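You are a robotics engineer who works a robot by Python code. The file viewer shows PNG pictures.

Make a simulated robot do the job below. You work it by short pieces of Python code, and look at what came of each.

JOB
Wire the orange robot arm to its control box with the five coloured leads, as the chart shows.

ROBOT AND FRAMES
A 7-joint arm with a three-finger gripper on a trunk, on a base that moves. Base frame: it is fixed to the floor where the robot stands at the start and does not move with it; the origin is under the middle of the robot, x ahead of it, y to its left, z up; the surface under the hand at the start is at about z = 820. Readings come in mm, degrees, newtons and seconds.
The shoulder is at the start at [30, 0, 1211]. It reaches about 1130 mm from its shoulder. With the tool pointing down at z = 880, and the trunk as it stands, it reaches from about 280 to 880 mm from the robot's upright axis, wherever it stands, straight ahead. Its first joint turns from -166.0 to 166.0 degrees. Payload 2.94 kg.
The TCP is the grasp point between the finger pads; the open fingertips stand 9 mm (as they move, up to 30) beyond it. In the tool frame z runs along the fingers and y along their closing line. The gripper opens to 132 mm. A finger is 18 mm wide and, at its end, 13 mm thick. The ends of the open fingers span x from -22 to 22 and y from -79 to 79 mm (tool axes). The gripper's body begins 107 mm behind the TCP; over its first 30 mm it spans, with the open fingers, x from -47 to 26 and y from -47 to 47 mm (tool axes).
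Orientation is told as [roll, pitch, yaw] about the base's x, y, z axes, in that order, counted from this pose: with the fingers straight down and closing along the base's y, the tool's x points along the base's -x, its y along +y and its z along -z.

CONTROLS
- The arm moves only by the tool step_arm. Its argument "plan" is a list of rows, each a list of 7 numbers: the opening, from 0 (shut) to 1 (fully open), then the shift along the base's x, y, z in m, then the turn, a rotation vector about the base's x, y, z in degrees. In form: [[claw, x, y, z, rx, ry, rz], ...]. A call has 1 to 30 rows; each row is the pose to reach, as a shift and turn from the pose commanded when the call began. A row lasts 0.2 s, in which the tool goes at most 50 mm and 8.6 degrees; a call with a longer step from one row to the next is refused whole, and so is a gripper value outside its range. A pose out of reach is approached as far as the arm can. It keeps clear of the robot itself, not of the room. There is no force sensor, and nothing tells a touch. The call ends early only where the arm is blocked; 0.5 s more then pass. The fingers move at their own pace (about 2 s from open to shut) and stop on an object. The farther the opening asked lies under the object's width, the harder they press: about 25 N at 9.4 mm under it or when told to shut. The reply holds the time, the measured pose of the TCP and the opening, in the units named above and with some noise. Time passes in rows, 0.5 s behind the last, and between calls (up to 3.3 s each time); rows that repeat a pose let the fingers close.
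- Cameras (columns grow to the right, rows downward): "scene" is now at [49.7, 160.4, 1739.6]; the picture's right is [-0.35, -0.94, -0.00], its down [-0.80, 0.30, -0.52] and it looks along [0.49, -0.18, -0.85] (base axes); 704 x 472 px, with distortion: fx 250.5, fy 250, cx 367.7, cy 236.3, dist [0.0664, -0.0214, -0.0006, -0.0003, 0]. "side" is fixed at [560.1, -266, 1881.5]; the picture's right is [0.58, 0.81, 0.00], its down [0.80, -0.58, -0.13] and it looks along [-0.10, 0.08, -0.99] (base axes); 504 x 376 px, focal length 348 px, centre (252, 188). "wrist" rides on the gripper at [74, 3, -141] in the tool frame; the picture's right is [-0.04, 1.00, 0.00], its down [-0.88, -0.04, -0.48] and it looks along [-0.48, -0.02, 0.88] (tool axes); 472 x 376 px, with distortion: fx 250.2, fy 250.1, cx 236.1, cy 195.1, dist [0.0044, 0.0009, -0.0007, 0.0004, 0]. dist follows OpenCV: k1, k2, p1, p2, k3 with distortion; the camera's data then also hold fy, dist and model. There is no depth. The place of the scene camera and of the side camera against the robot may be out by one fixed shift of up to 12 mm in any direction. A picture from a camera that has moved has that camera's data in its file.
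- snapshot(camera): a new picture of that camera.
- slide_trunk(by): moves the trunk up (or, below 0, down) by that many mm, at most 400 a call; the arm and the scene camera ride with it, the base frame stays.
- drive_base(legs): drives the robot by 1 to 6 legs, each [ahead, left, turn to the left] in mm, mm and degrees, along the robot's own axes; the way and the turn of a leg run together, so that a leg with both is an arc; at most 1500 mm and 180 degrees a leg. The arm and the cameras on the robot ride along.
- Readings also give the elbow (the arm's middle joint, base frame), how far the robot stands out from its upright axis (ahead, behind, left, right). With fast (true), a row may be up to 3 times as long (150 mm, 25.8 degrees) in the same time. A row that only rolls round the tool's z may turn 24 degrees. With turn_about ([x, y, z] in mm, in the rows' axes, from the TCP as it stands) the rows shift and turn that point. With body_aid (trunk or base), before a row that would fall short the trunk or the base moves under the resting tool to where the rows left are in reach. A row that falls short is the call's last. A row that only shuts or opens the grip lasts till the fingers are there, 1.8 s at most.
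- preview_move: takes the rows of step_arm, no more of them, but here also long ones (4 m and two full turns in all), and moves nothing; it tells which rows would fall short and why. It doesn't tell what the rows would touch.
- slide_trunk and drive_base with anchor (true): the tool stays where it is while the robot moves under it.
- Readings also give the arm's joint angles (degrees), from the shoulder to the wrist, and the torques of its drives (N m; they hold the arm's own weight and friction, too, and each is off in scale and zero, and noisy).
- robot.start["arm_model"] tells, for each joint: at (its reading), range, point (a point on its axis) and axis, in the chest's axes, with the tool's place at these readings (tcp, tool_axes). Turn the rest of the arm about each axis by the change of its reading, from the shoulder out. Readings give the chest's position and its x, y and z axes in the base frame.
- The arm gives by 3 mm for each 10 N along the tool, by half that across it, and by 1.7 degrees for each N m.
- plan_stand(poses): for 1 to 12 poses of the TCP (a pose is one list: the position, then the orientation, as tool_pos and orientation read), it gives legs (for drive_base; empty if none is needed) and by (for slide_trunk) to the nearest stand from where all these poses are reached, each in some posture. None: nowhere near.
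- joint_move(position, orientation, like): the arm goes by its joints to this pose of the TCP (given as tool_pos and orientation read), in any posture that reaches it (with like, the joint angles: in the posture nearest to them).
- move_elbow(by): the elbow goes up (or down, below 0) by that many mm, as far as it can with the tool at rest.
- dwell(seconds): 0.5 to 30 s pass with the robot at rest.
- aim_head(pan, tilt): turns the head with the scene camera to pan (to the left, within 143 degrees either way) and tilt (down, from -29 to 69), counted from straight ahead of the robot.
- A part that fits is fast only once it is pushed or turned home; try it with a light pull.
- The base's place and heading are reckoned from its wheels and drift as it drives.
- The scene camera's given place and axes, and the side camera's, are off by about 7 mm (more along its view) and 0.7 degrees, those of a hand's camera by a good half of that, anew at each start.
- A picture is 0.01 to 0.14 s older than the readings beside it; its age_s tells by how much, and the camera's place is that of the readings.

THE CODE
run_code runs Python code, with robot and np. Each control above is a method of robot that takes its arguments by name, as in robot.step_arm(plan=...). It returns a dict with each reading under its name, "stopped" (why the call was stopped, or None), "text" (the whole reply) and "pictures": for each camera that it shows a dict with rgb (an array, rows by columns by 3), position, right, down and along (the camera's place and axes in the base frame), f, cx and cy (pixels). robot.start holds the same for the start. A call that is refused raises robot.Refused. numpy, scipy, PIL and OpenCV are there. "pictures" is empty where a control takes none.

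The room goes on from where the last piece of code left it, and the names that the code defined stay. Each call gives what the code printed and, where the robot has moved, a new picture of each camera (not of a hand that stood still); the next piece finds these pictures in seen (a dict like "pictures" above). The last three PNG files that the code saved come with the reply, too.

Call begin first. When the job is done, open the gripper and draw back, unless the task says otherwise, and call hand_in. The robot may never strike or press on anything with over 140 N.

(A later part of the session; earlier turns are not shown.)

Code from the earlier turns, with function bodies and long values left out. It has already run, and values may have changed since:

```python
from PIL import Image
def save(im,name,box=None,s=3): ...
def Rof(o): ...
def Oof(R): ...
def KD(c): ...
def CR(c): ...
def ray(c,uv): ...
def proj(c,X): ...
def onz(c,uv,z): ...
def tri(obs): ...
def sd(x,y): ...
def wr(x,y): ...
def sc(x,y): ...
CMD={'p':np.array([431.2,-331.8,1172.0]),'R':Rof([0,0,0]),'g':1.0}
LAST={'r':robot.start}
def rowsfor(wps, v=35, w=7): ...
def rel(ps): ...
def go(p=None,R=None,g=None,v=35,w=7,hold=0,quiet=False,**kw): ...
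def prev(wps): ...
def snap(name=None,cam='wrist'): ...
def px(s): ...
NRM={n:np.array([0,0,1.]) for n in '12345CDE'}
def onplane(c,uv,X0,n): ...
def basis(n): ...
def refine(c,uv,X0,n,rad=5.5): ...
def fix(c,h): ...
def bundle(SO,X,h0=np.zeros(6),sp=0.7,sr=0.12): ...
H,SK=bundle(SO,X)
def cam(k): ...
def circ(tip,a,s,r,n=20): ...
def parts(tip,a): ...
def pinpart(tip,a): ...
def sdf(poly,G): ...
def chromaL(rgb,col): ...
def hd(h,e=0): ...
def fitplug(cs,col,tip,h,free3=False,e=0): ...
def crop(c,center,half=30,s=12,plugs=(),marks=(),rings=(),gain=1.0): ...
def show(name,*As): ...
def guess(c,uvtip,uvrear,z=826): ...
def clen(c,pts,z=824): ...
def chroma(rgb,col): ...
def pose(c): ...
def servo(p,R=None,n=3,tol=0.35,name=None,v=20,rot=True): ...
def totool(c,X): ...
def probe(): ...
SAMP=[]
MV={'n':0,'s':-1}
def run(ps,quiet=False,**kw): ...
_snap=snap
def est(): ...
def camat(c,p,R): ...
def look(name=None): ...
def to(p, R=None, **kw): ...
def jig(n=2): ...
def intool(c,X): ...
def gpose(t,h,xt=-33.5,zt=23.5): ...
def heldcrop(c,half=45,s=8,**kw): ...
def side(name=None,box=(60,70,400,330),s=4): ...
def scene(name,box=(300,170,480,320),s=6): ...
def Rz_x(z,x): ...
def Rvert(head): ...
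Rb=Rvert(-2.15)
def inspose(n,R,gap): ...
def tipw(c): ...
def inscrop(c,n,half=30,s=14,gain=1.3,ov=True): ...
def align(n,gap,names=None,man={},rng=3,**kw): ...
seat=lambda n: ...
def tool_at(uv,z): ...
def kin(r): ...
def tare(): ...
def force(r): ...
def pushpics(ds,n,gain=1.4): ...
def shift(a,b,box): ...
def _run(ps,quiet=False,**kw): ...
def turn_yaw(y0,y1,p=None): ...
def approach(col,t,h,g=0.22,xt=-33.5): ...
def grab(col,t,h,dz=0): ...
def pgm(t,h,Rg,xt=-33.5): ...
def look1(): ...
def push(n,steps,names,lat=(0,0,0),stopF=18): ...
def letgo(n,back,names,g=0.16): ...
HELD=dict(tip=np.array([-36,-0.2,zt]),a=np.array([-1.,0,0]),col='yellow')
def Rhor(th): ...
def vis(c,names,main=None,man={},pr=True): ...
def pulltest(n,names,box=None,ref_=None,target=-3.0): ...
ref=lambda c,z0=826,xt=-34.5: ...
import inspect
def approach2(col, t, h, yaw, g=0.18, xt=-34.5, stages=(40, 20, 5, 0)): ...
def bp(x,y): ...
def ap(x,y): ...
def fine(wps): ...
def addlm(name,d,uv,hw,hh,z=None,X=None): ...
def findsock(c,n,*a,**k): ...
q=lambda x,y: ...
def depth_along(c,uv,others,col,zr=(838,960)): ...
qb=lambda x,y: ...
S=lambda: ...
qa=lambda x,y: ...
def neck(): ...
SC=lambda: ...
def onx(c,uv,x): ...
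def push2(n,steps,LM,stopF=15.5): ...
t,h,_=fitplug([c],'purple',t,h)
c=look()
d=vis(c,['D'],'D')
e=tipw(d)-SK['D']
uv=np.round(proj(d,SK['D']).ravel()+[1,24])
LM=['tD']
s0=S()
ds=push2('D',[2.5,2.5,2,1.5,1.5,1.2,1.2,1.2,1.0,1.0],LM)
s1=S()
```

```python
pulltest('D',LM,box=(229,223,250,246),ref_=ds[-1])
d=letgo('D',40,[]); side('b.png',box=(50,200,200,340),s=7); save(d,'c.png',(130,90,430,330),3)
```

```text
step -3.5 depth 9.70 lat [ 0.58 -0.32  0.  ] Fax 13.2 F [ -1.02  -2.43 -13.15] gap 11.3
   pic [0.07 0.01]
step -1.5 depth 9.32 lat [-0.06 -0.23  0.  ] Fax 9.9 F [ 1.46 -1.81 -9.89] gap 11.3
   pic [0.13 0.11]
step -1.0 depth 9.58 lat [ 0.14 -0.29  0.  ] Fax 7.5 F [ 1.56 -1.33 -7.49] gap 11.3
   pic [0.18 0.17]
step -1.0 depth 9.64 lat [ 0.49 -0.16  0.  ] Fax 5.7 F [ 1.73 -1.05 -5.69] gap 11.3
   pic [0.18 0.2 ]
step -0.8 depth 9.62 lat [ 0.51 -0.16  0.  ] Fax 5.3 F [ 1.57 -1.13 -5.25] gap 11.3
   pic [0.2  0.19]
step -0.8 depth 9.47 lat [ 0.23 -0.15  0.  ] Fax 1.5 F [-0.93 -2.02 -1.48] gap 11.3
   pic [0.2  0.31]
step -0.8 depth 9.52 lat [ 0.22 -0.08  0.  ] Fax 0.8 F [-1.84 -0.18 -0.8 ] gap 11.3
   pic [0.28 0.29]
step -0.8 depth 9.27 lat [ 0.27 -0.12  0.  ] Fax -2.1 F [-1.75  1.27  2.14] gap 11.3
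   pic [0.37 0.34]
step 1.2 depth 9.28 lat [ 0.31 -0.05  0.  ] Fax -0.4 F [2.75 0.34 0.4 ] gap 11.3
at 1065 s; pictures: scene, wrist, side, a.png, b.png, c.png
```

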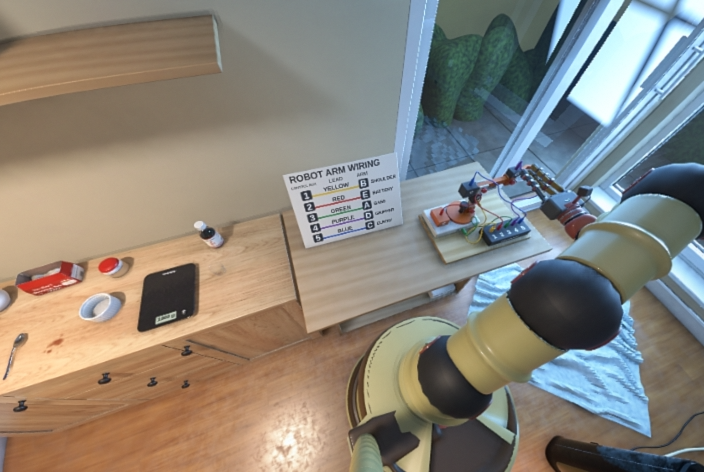

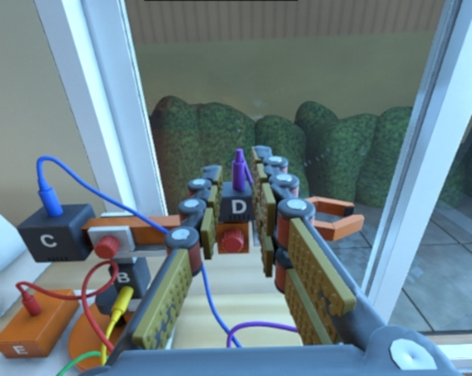

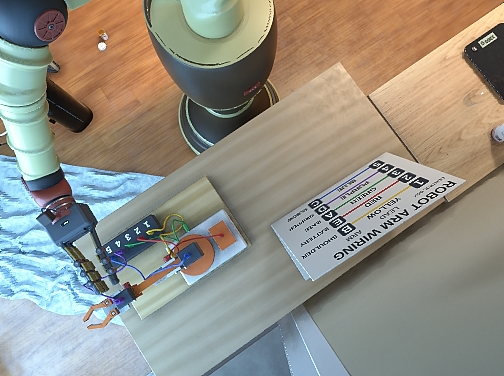

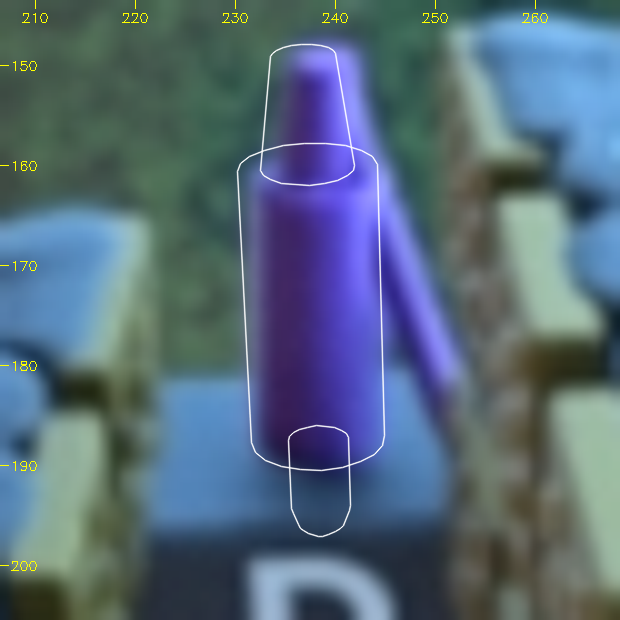

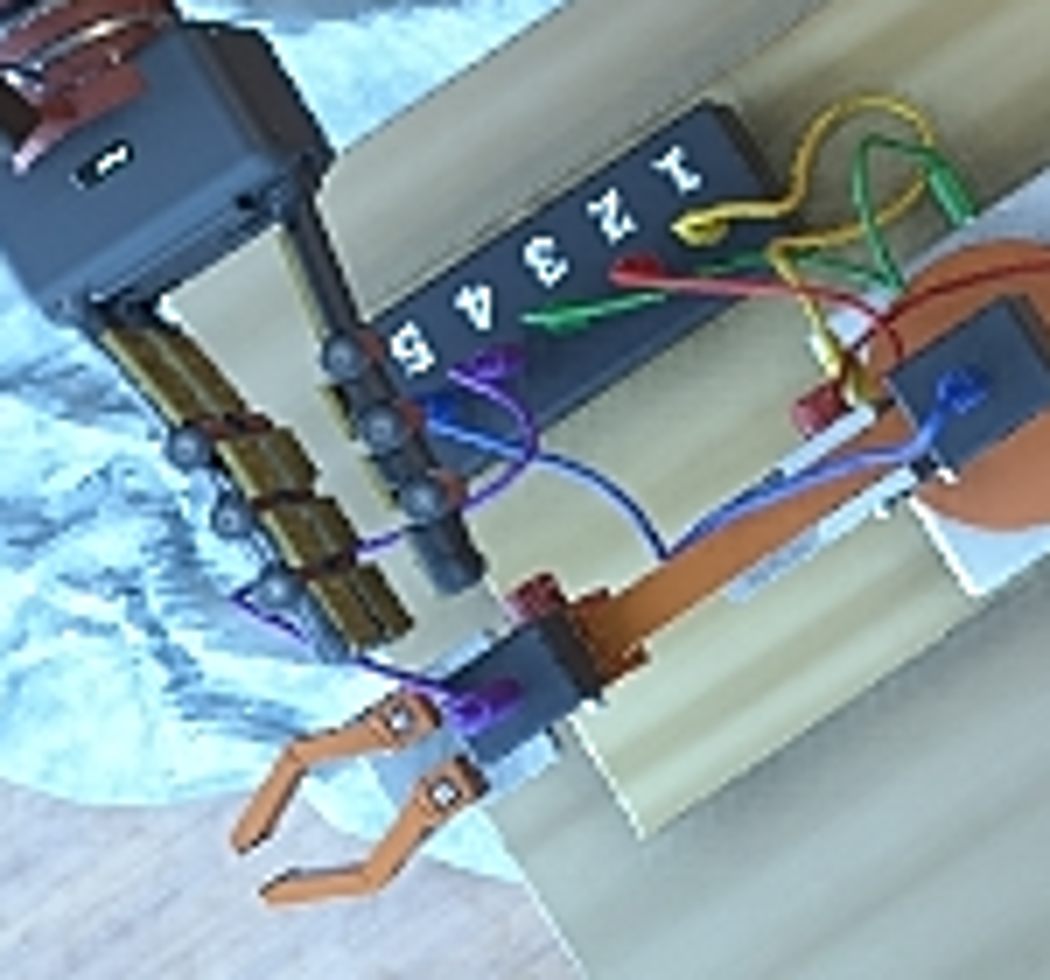

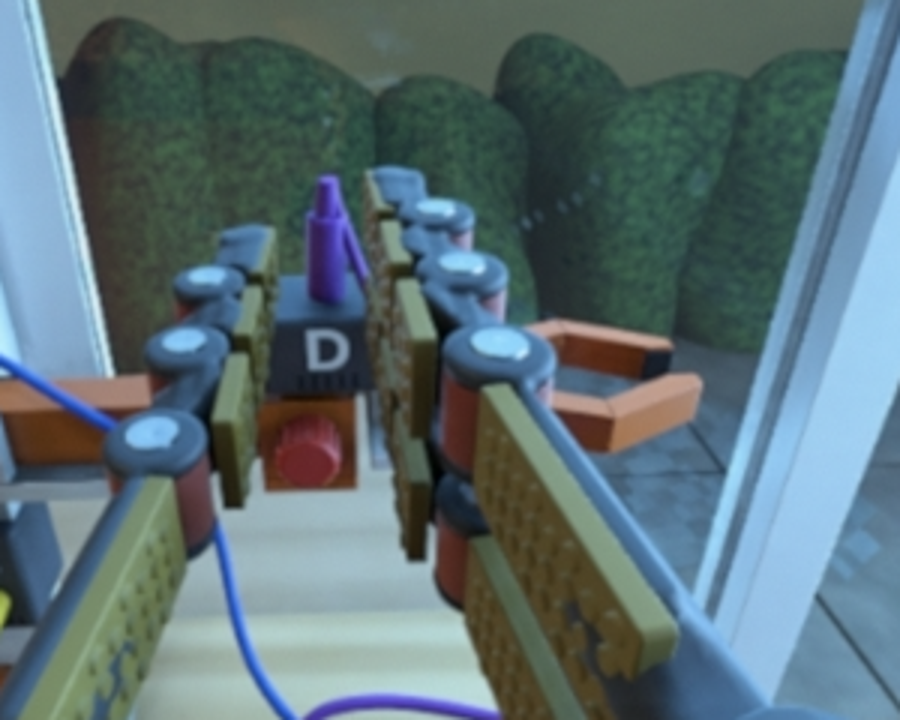

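```python
go(CMD['p']+[-15,0,25],v=8,quiet=True); go([370,-560,1110],Rb,v=15,quiet=True); go(g=1.0,quiet=True)
go([365,-505,1060],Rb,v=15,hold=3,quiet=True); SAMP.clear(); look(); jig(1); c1=look(); save(c1,'a.png',None,2.5)
def pc(c,n,ov=True,half=24,s=8): return crop(c,proj(c,SK[n]+NRM[n]*14),half=half,s=s,plugs=[seat(n)] if ov else [],gain=1.2)
Image.fromarray(np.vstack([np.hstack([pc(c1,n) for n in 'CDBE']),np.hstack([pc(c1,n,False) for n in 'CDBE'])])).save('b.png')
```

```text
at 1072 s; pictures: scene, wrist, side, a.png, b.png
```

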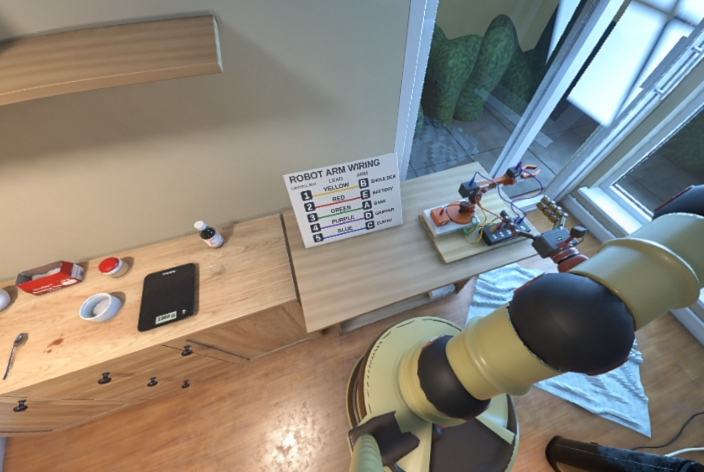

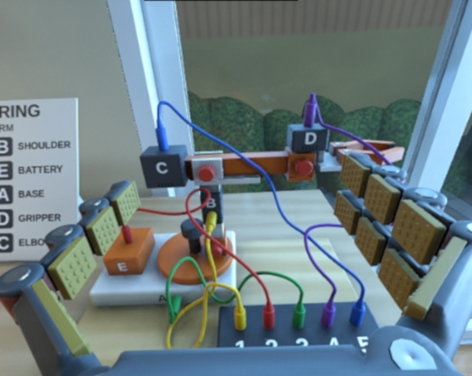

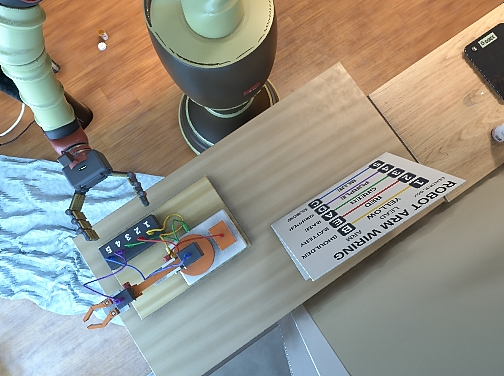

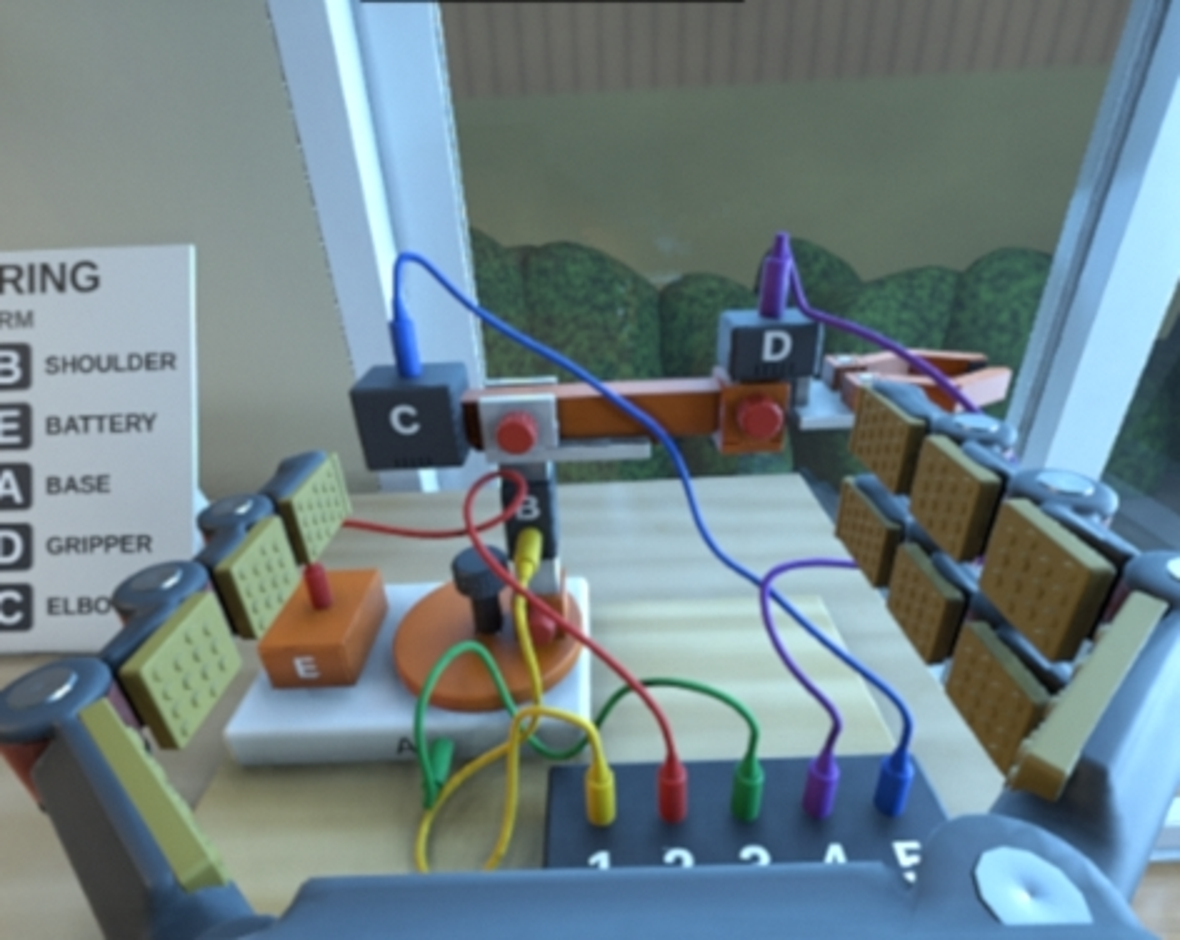

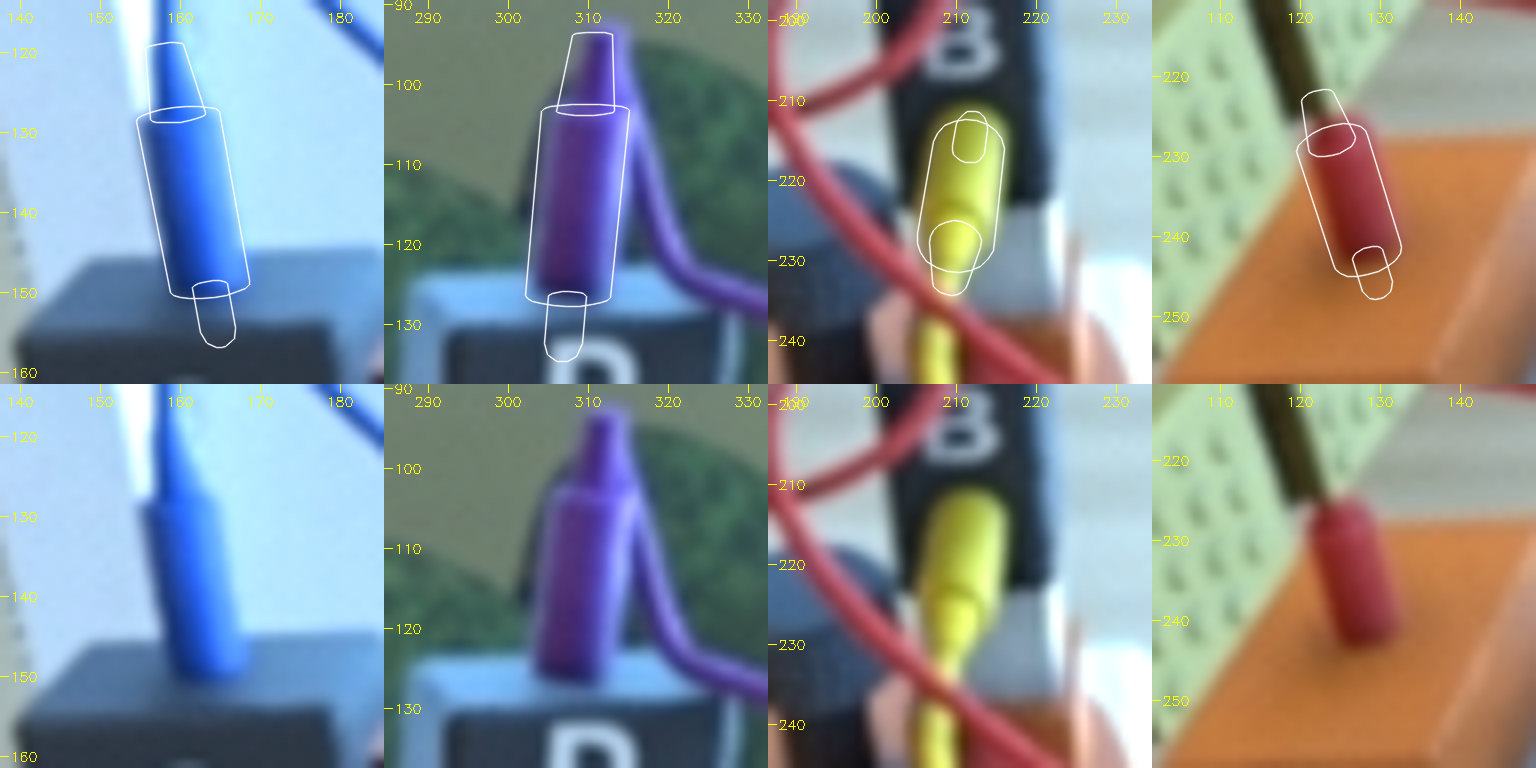

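```python
HELD.update(tip=np.array([-34.5,-0.2,23.8]),col='green')
go([310,-560,1010],Rb,v=20,g=0.16,hold=2,quiet=True); SAMP.clear(); look()
p3_=inspose('3',Rb,-9.5)+[0.9,-0.5,1.0]
to(p3_+[-55,2,0],Rb,v=15); look(); to(p3_+[-25,1,0],Rb,v=8); c=look()
t,h,e=fitplug([c],'green',seat('3')[0],0,e=-90); print('in tool',intool(c,t))
show('a.png',crop(c,(236,185),half=45,s=8,plugs=[(t,np.array([0,0,-1.]))],gain=1.2))
```

```text
Traceback (most recent call last):
  File "code181", line 2, in <module>
    go([310,-560,1010],Rb,v=20,g=0.16,hold=2,quiet=True); SAMP.clear(); look()
                                                                        ~~~~^^
  File "code17", line 20, in look
    p,R=pose(c); SAMP.append((CMD['p'].copy(),CMD['R'].copy(),p,R,MV['n'])); MV['s']=MV['n']
        ~~~~^^^
  File "code15", line 6, in pose
    cc=cam(c); R=CR(cc)@Rc.T; return cc['position']-R@pc,R
                                                    ~^~~
ValueError: matmul: Input operand 1 does not have enough dimensions (has 0, gufunc core with signature (n?,k),(k,m?)->(n?,m?) requires 1)
at 1073 s; pictures: scene, wrist, side
```

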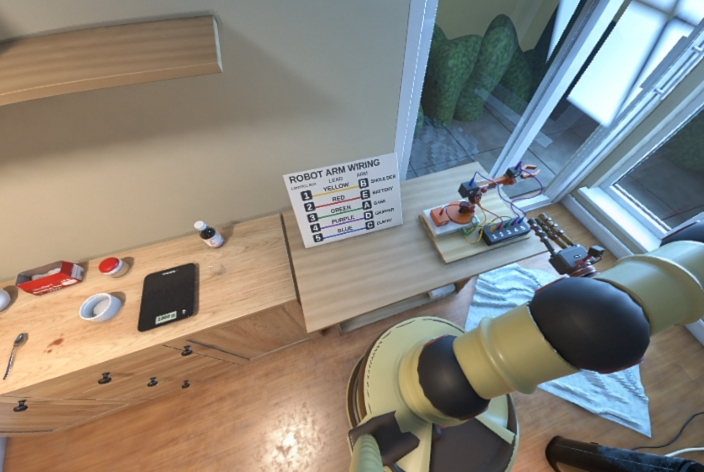

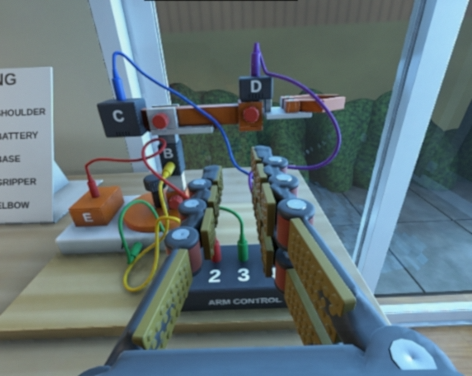

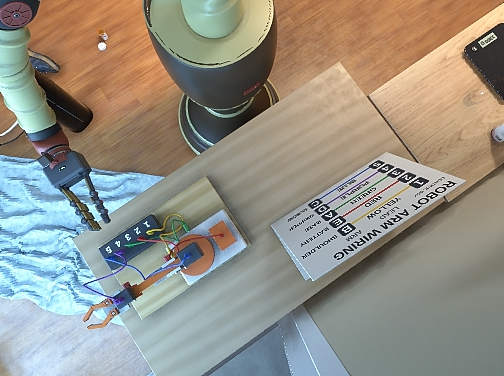

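```python
plugcrop=pc
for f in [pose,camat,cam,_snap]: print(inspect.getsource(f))
print(c1.keys()); print(c1['Rt'].T@(np.array(c1['position'])-c1['P']))
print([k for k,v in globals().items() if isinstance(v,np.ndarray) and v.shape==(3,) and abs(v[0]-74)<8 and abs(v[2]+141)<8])
```

```text
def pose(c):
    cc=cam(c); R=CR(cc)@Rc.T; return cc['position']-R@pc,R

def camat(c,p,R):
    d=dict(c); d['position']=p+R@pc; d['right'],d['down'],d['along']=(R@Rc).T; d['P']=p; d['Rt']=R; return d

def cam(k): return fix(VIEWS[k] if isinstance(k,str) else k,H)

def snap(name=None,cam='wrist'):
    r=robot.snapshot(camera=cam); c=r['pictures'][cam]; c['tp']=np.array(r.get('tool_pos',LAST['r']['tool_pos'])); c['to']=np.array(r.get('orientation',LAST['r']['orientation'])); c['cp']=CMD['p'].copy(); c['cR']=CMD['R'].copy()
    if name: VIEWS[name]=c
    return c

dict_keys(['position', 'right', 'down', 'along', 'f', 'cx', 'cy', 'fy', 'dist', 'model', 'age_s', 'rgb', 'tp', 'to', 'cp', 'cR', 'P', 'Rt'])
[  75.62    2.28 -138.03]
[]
at 1073 s; pictures: none, as the robot has not moved
```

```python
pc=c1['Rt'].T@(np.array(c1['position'])-c1['P'])
SAMP.clear(); MV['s']=-1; c=look(); print(c['P'],LAST['r']['tool_pos'])
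assert np.linalg.norm(c['P']-np.array(LAST['r']['tool_pos']))<4
p3_=inspose('3',Rb,-9.5)+[0.9,-0.5,1.0]
to(p3_+[-55,2,0],Rb,v=15); look(); to(p3_+[-25,1,0],Rb,v=8); c=look()
t,h,e=fitplug([c],'green',seat('3')[0],0,e=-90); print('in tool',intool(c,t))
show('a.png',crop(c,(236,185),half=45,s=8,plugs=[(t,np.array([0,0,-1.]))],gain=1.2))
```

```text
[ 307.55 -560.08 1009.17] [310.0, -560.0, 1008.5]
fit green [ 398.67 -566.17  863.67] head 0.0  rms 0.27
in tool [-36.07   3.83  50.88]
at 1077 s; pictures: scene, wrist, side, a.png
```

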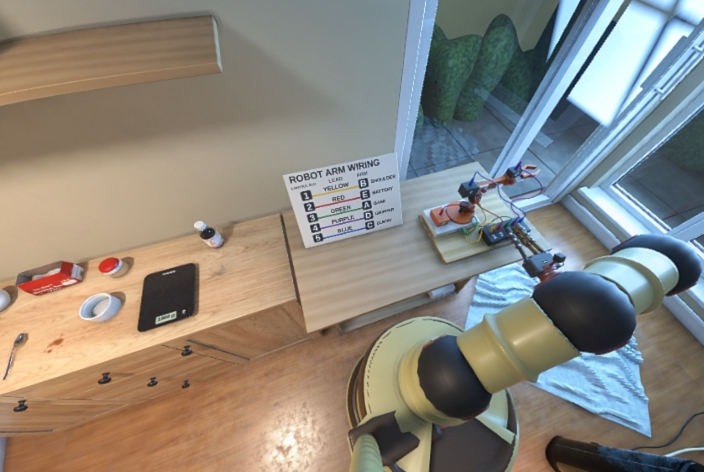

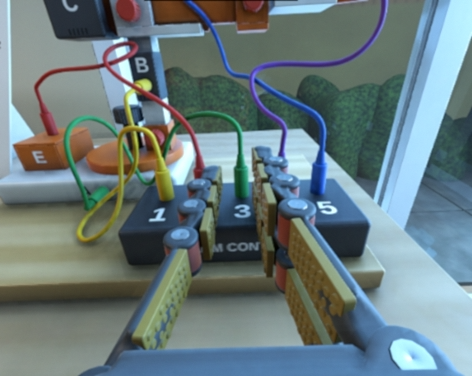

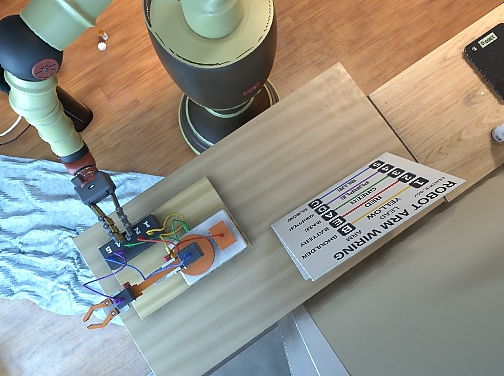

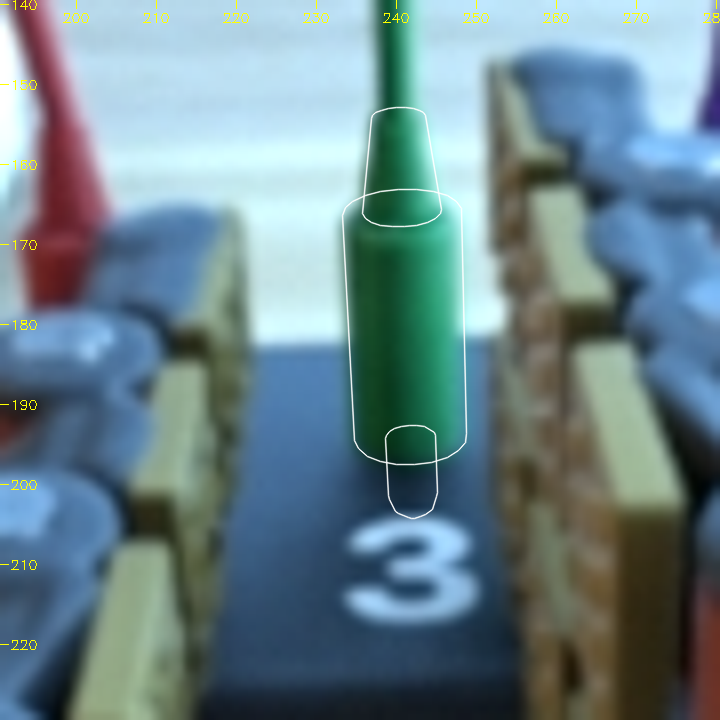

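```python
def servo(zt,v=4):
    global t
    ti=intool(c,t); go(CMD['p']+Rb@np.array([0,ti[1]+0.2,ti[2]-zt]),v=v,hold=2,quiet=True)
    c_=look(); t,_,_=fitplug([c_],'green',t,0,e=-90); print('in tool',intool(c_,t)); return c_
c=servo(42); c=servo(30); c=servo(24.5,2)
if abs(intool(c,t)[1]+0.2)>0.5: c=servo(intool(c,t)[2],2)
show('a.png',crop(c,(236,195),half=45,s=8,plugs=[(t,np.array([0,0,-1.]))],gain=1.2))
```

```text
fit green [ 398.5  -564.89  863.67] head 0.0  rms 0.30
in tool [-36.18  -0.82  41.18]
fit green [ 398.31 -564.48  863.67] head 0.0  rms 0.40
in tool [-36.09  -0.83  29.7 ]
fit green [ 399.54 -564.64  863.67] head 0.0  rms 0.39
in tool [-35.93   0.15  26.02]
at 1080 s; pictures: scene, wrist, side, a.png
```

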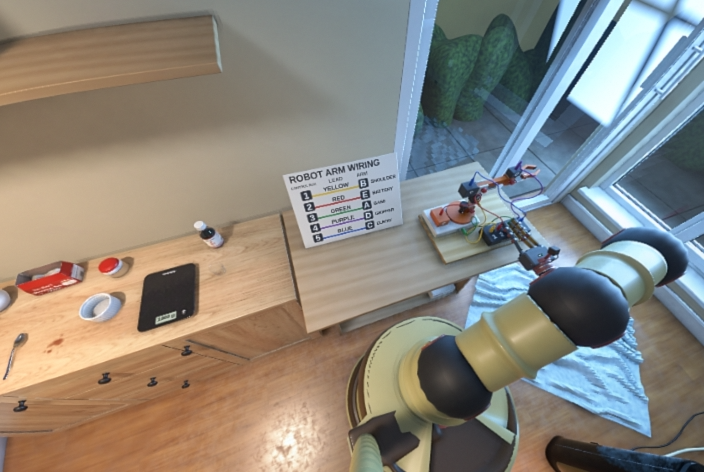

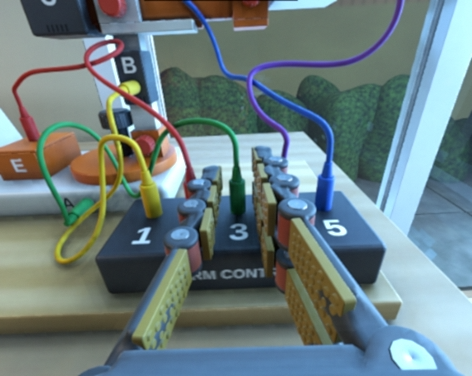

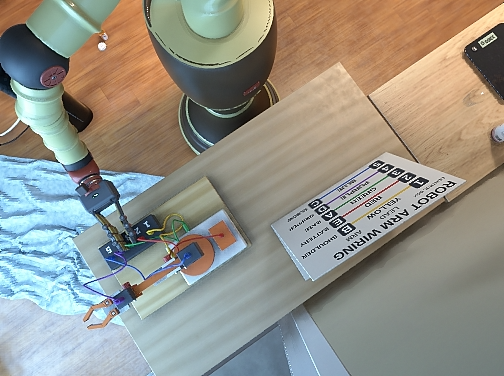

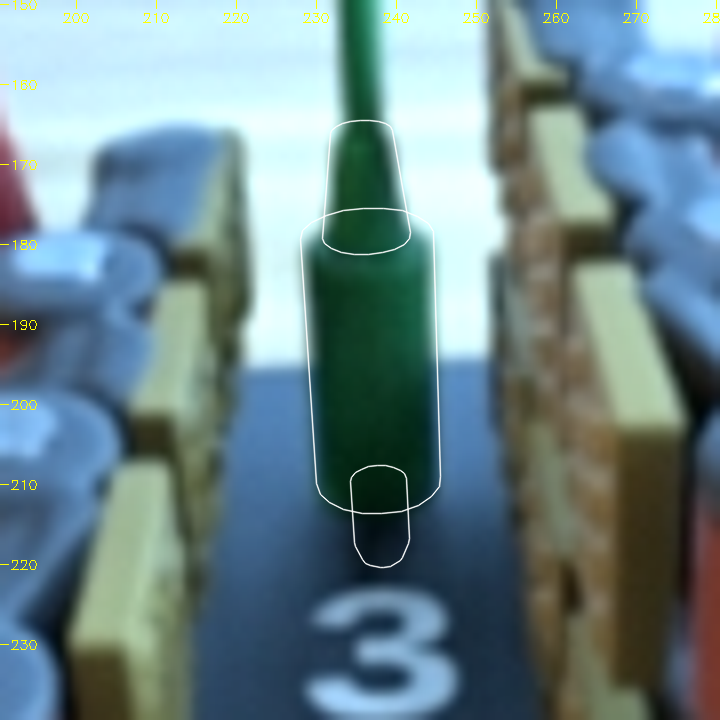

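```python
tare(); go(g=0.12,quiet=True); go(g=0,hold=2); HELD['tip']=np.array([-34.9,-0.1,24.3]); c0_=look(); print('F after closing',force(LAST['r']))
box=(322,218,352,240)
def st(s):
    r=go(CMD['p']+[0,0,-s],v=2,hold=2,quiet=True); c_=look1(); F=force(r); print('step',s,'Fdown %.1f'%-F[2],'F',F,'pic',shift(c0_,c_,box),r['finger_gap']); return -F[2]
for s in [1.5,1.5,1.2,1.0,1.0]:
    if st(s)>10: break
for s in [-2.5,-1.5,-1,-1,-0.8,-0.8,-0.8,-0.8,-0.8]:
    if st(s)<-3: break
st(1.5)
d=letgo('3',45,[])
```

```text
t 1083.4 pos [373.7, -562.3, 899.8] gap 11.3 err [-4.58  3.4   0.14] [ 0.13 -0.15 -0.45] J [82.2, 51.1, 39.5, 73.0, 99.9, 87.4, 16.1]
F after closing [ 0.36  0.38 -0.15]
step 1.5 Fdown 2.6 F [ 2.87 -0.49 -2.65] pic [-0.1   0.11] 11.3
step 1.5 Fdown 5.2 F [ 1.38 -0.48 -5.23] pic [-0.15  0.19] 11.3
step 1.2 Fdown 8.0 F [ 1.57 -1.48 -8.03] pic [-0.17 -0.03] 11.3
step 1.0 Fdown 11.0 F [  1.51  -2.17 -11.04] pic [-0.24 -0.04] 11.3
step -2.5 Fdown 6.4 F [ 3.04 -2.39 -6.42] pic [-0.24  0.09] 11.3
step -1.5 Fdown 3.6 F [ 3.86 -1.45 -3.58] pic [-0.24  0.21] 11.3
step -1 Fdown -2.6 F [1.03 1.11 2.62] pic [-0.2   0.33] 11.3
step -1 Fdown -7.5 F [0.68 1.92 7.54] pic [-0.09  0.44] 11.3
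step 1.5 Fdown -4.9 F [ 3.62 -2.72  4.85] pic [-0.13  0.65] 11.3
at 1095 s; pictures: scene, wrist, side, a.png
```

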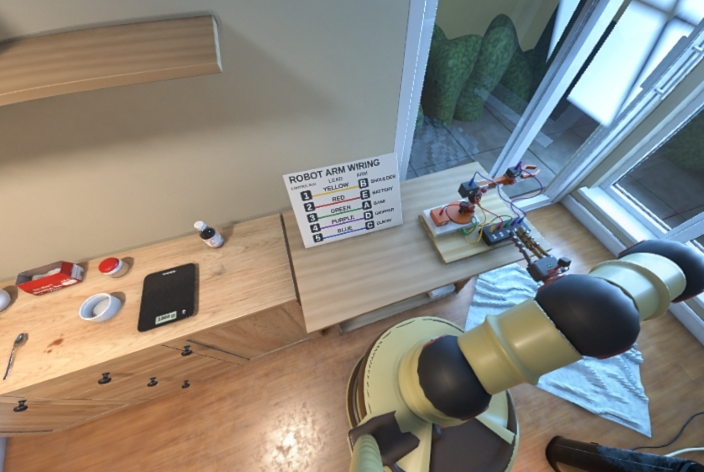

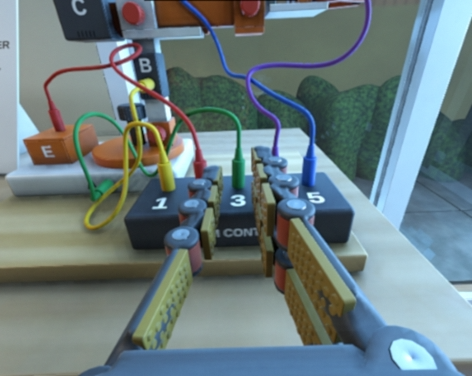

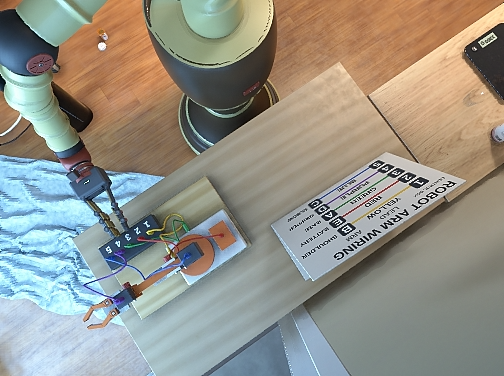

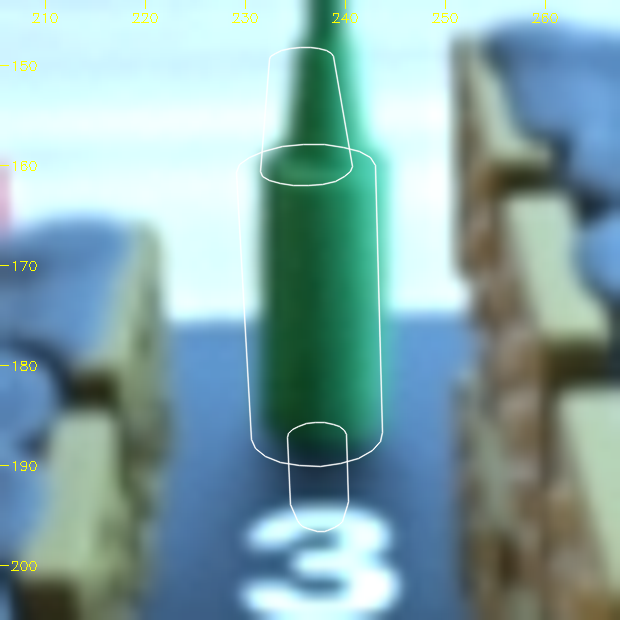

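```python
print(CMD['p'],CMD['g'])
go(CMD['p']+[-25,0,0],v=10); go(g=1.0,hold=2); go(CMD['p']+[0,0,-12],hold=2)
c=look()
show('b.png',crop(c,proj(c,SK['3']+[0,0,15]),half=90,s=6,gain=1.1))
print(CMD['p'])
```

```text
[ 333.31 -564.01  900.46] 0.16
t 1095.8 pos [306.0, -561.4, 902.7] gap 20.6 err [-2.31  2.61  2.24] [-0.14  0.14  0.05] J [89.2, 50.0, 40.0, 74.1, 92.8, 89.1, 15.4]
t 1098.2 pos [308.0, -560.0, 901.3] gap 132.0 err [-0.31  4.01  0.84] [ 0.04  0.09 -0.05] J [89.1, 50.1, 40.1, 74.1, 92.9, 89.2, 15.5]
t 1099.0 pos [304.6, -561.2, 890.2] gap 132.0 err [-3.71  2.81  1.74] [0.   0.   0.05] J [89.4, 51.7, 40.0, 72.9, 92.7, 89.3, 15.2]
[ 308.31 -564.01  888.46]
at 1099 s; pictures: scene, wrist, side, b.png
```

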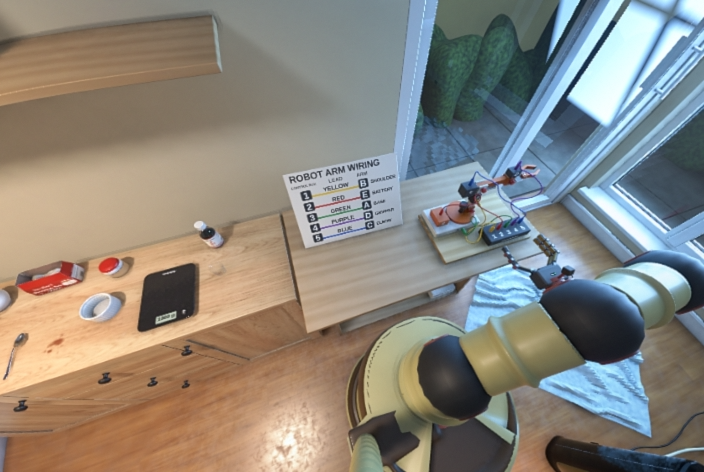

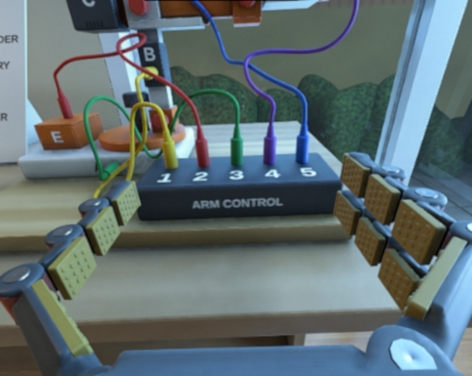

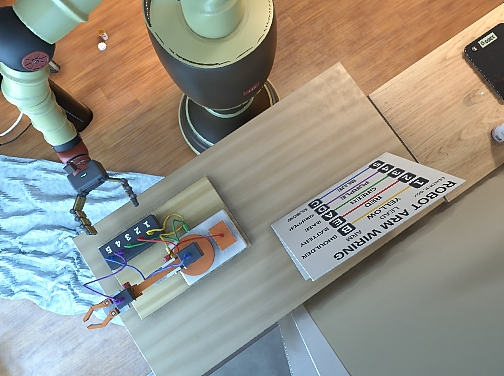

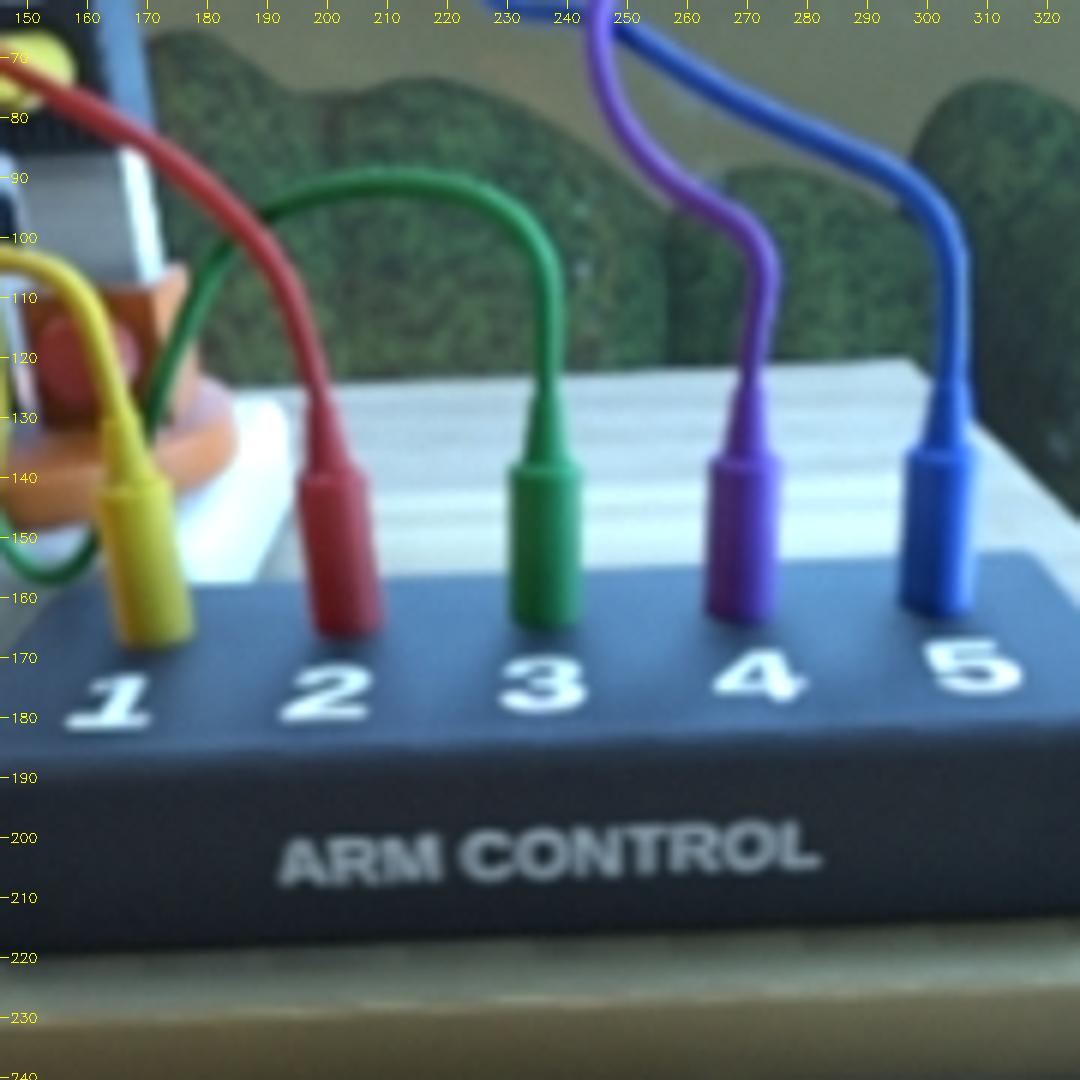

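```python
for k in 'ABCDE': print(k,SK[k],NRM[k] if k in NRM else None, proj(c,SK[k]))
show('a.png',crop(c,proj(c,SK['A']),half=45,s=12,gain=1.2))
show('b.png',crop(c,np.array([100,110]),half=90,s=6,gain=1.1))
```

```text
A [ 457.27 -416.74  854.74] [-1.    0.04  0.  ] [114.18 167.61]
B [ 504.44 -471.46  954.01] [-1.    0.04  0.  ] [152.55  73.04]
C [ 523.7 -419.9 1043.5] [0. 0. 1.] [ 92.5  -17.74]
D [ 517.7 -594.2 1063.3] [0. 0. 1.] [253.04 -50.64]
E [ 525.56 -341.16  902.24] [0. 0. 1.] [ 67.89 118.92]
at 1099 s; pictures: a.png, b.png
```

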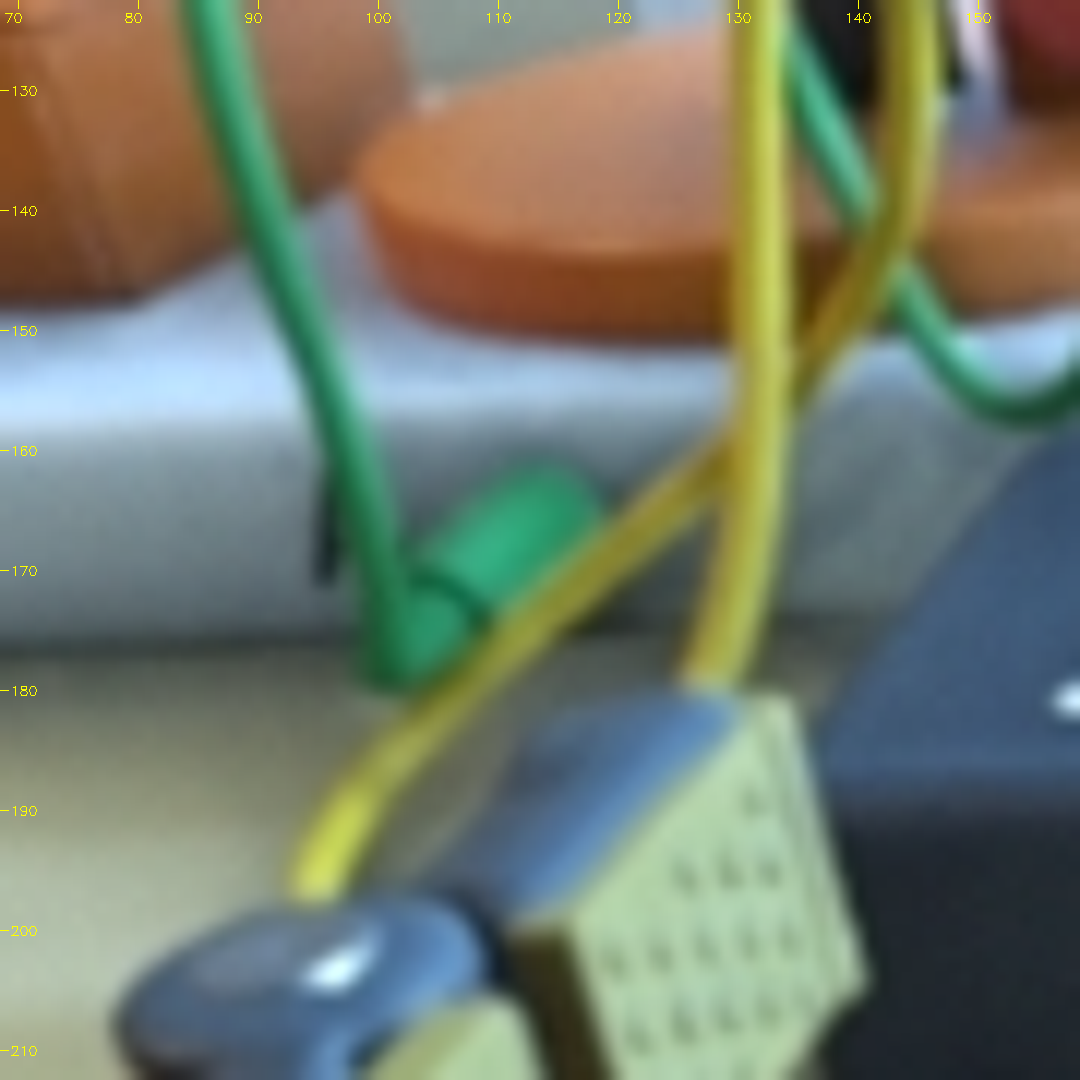

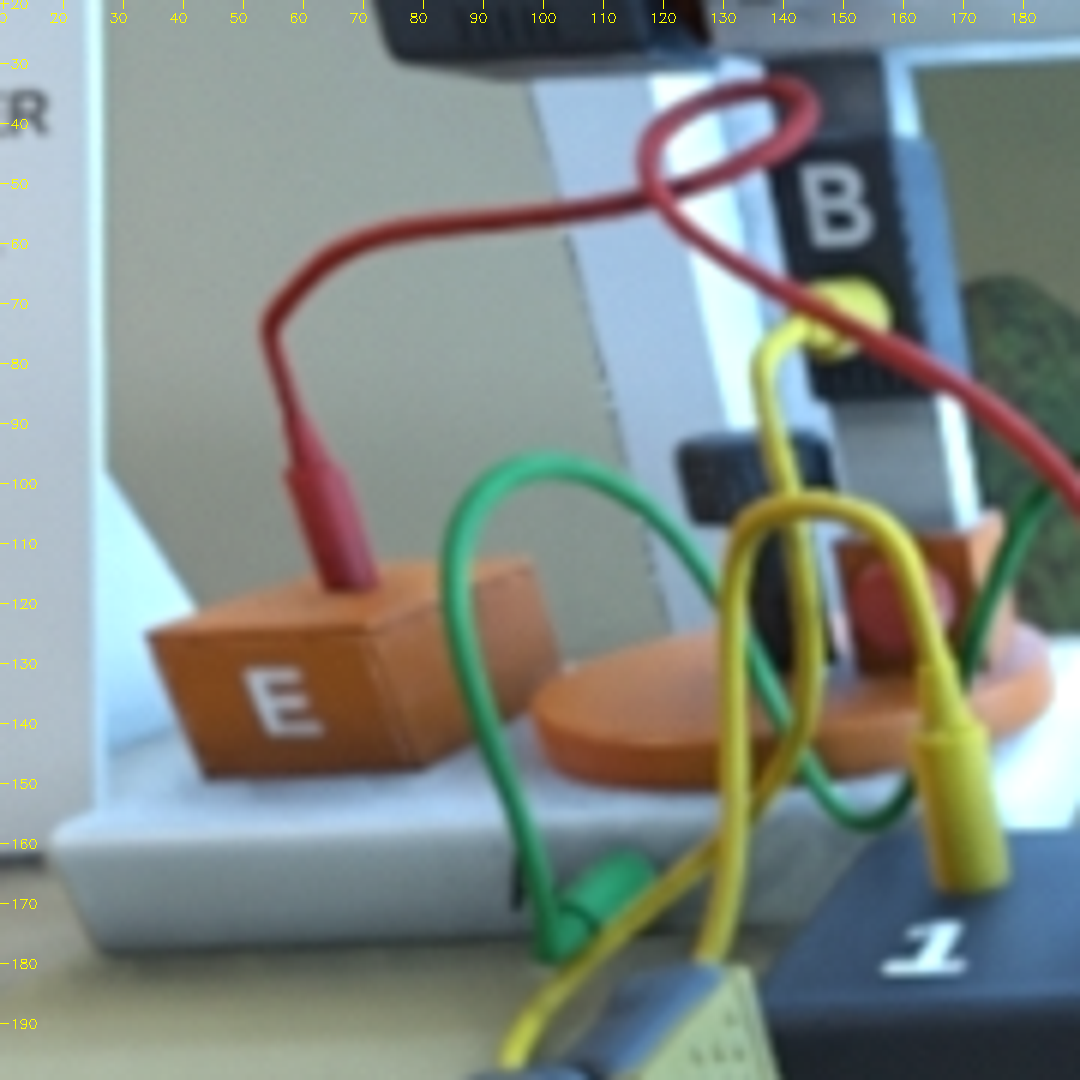

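```python
go(np.array([295,-545,900.]),v=15)
go(np.array([295,-520,1070.]),v=25,hold=3)
c=look()
for k in 'CD': print(k,proj(c,SK[k]))
show('a.png',crop(c,proj(c,SK['C']+[0,0,15]),half=45,s=10,gain=1.1))
show('b.png',crop(c,proj(c,SK['D']+[0,0,15]),half=45,s=10,gain=1.1))
side('c.png',box=(60,170,280,350),s=5)
```

```text
t 1099.9 pos [290.2, -542.1, 901.1] gap 132.0 err [-4.8  2.9  1.1] [ 0.    0.   -0.05] J [91.0, 48.7, 41.5, 76.3, 91.3, 89.6, 13.3]
t 1102.3 pos [291.4, -517.2, 1068.7] gap 132.0 err [-3.6  2.8 -1.3] [0.04 0.09 0.05] J [90.8, 26.0, 40.1, 93.2, 91.2, 89.5, 20.5]
C [164.27 139.06]
D [282.3  120.23]
at 1102 s; pictures: scene, wrist, side, a.png, b.png, c.png
```

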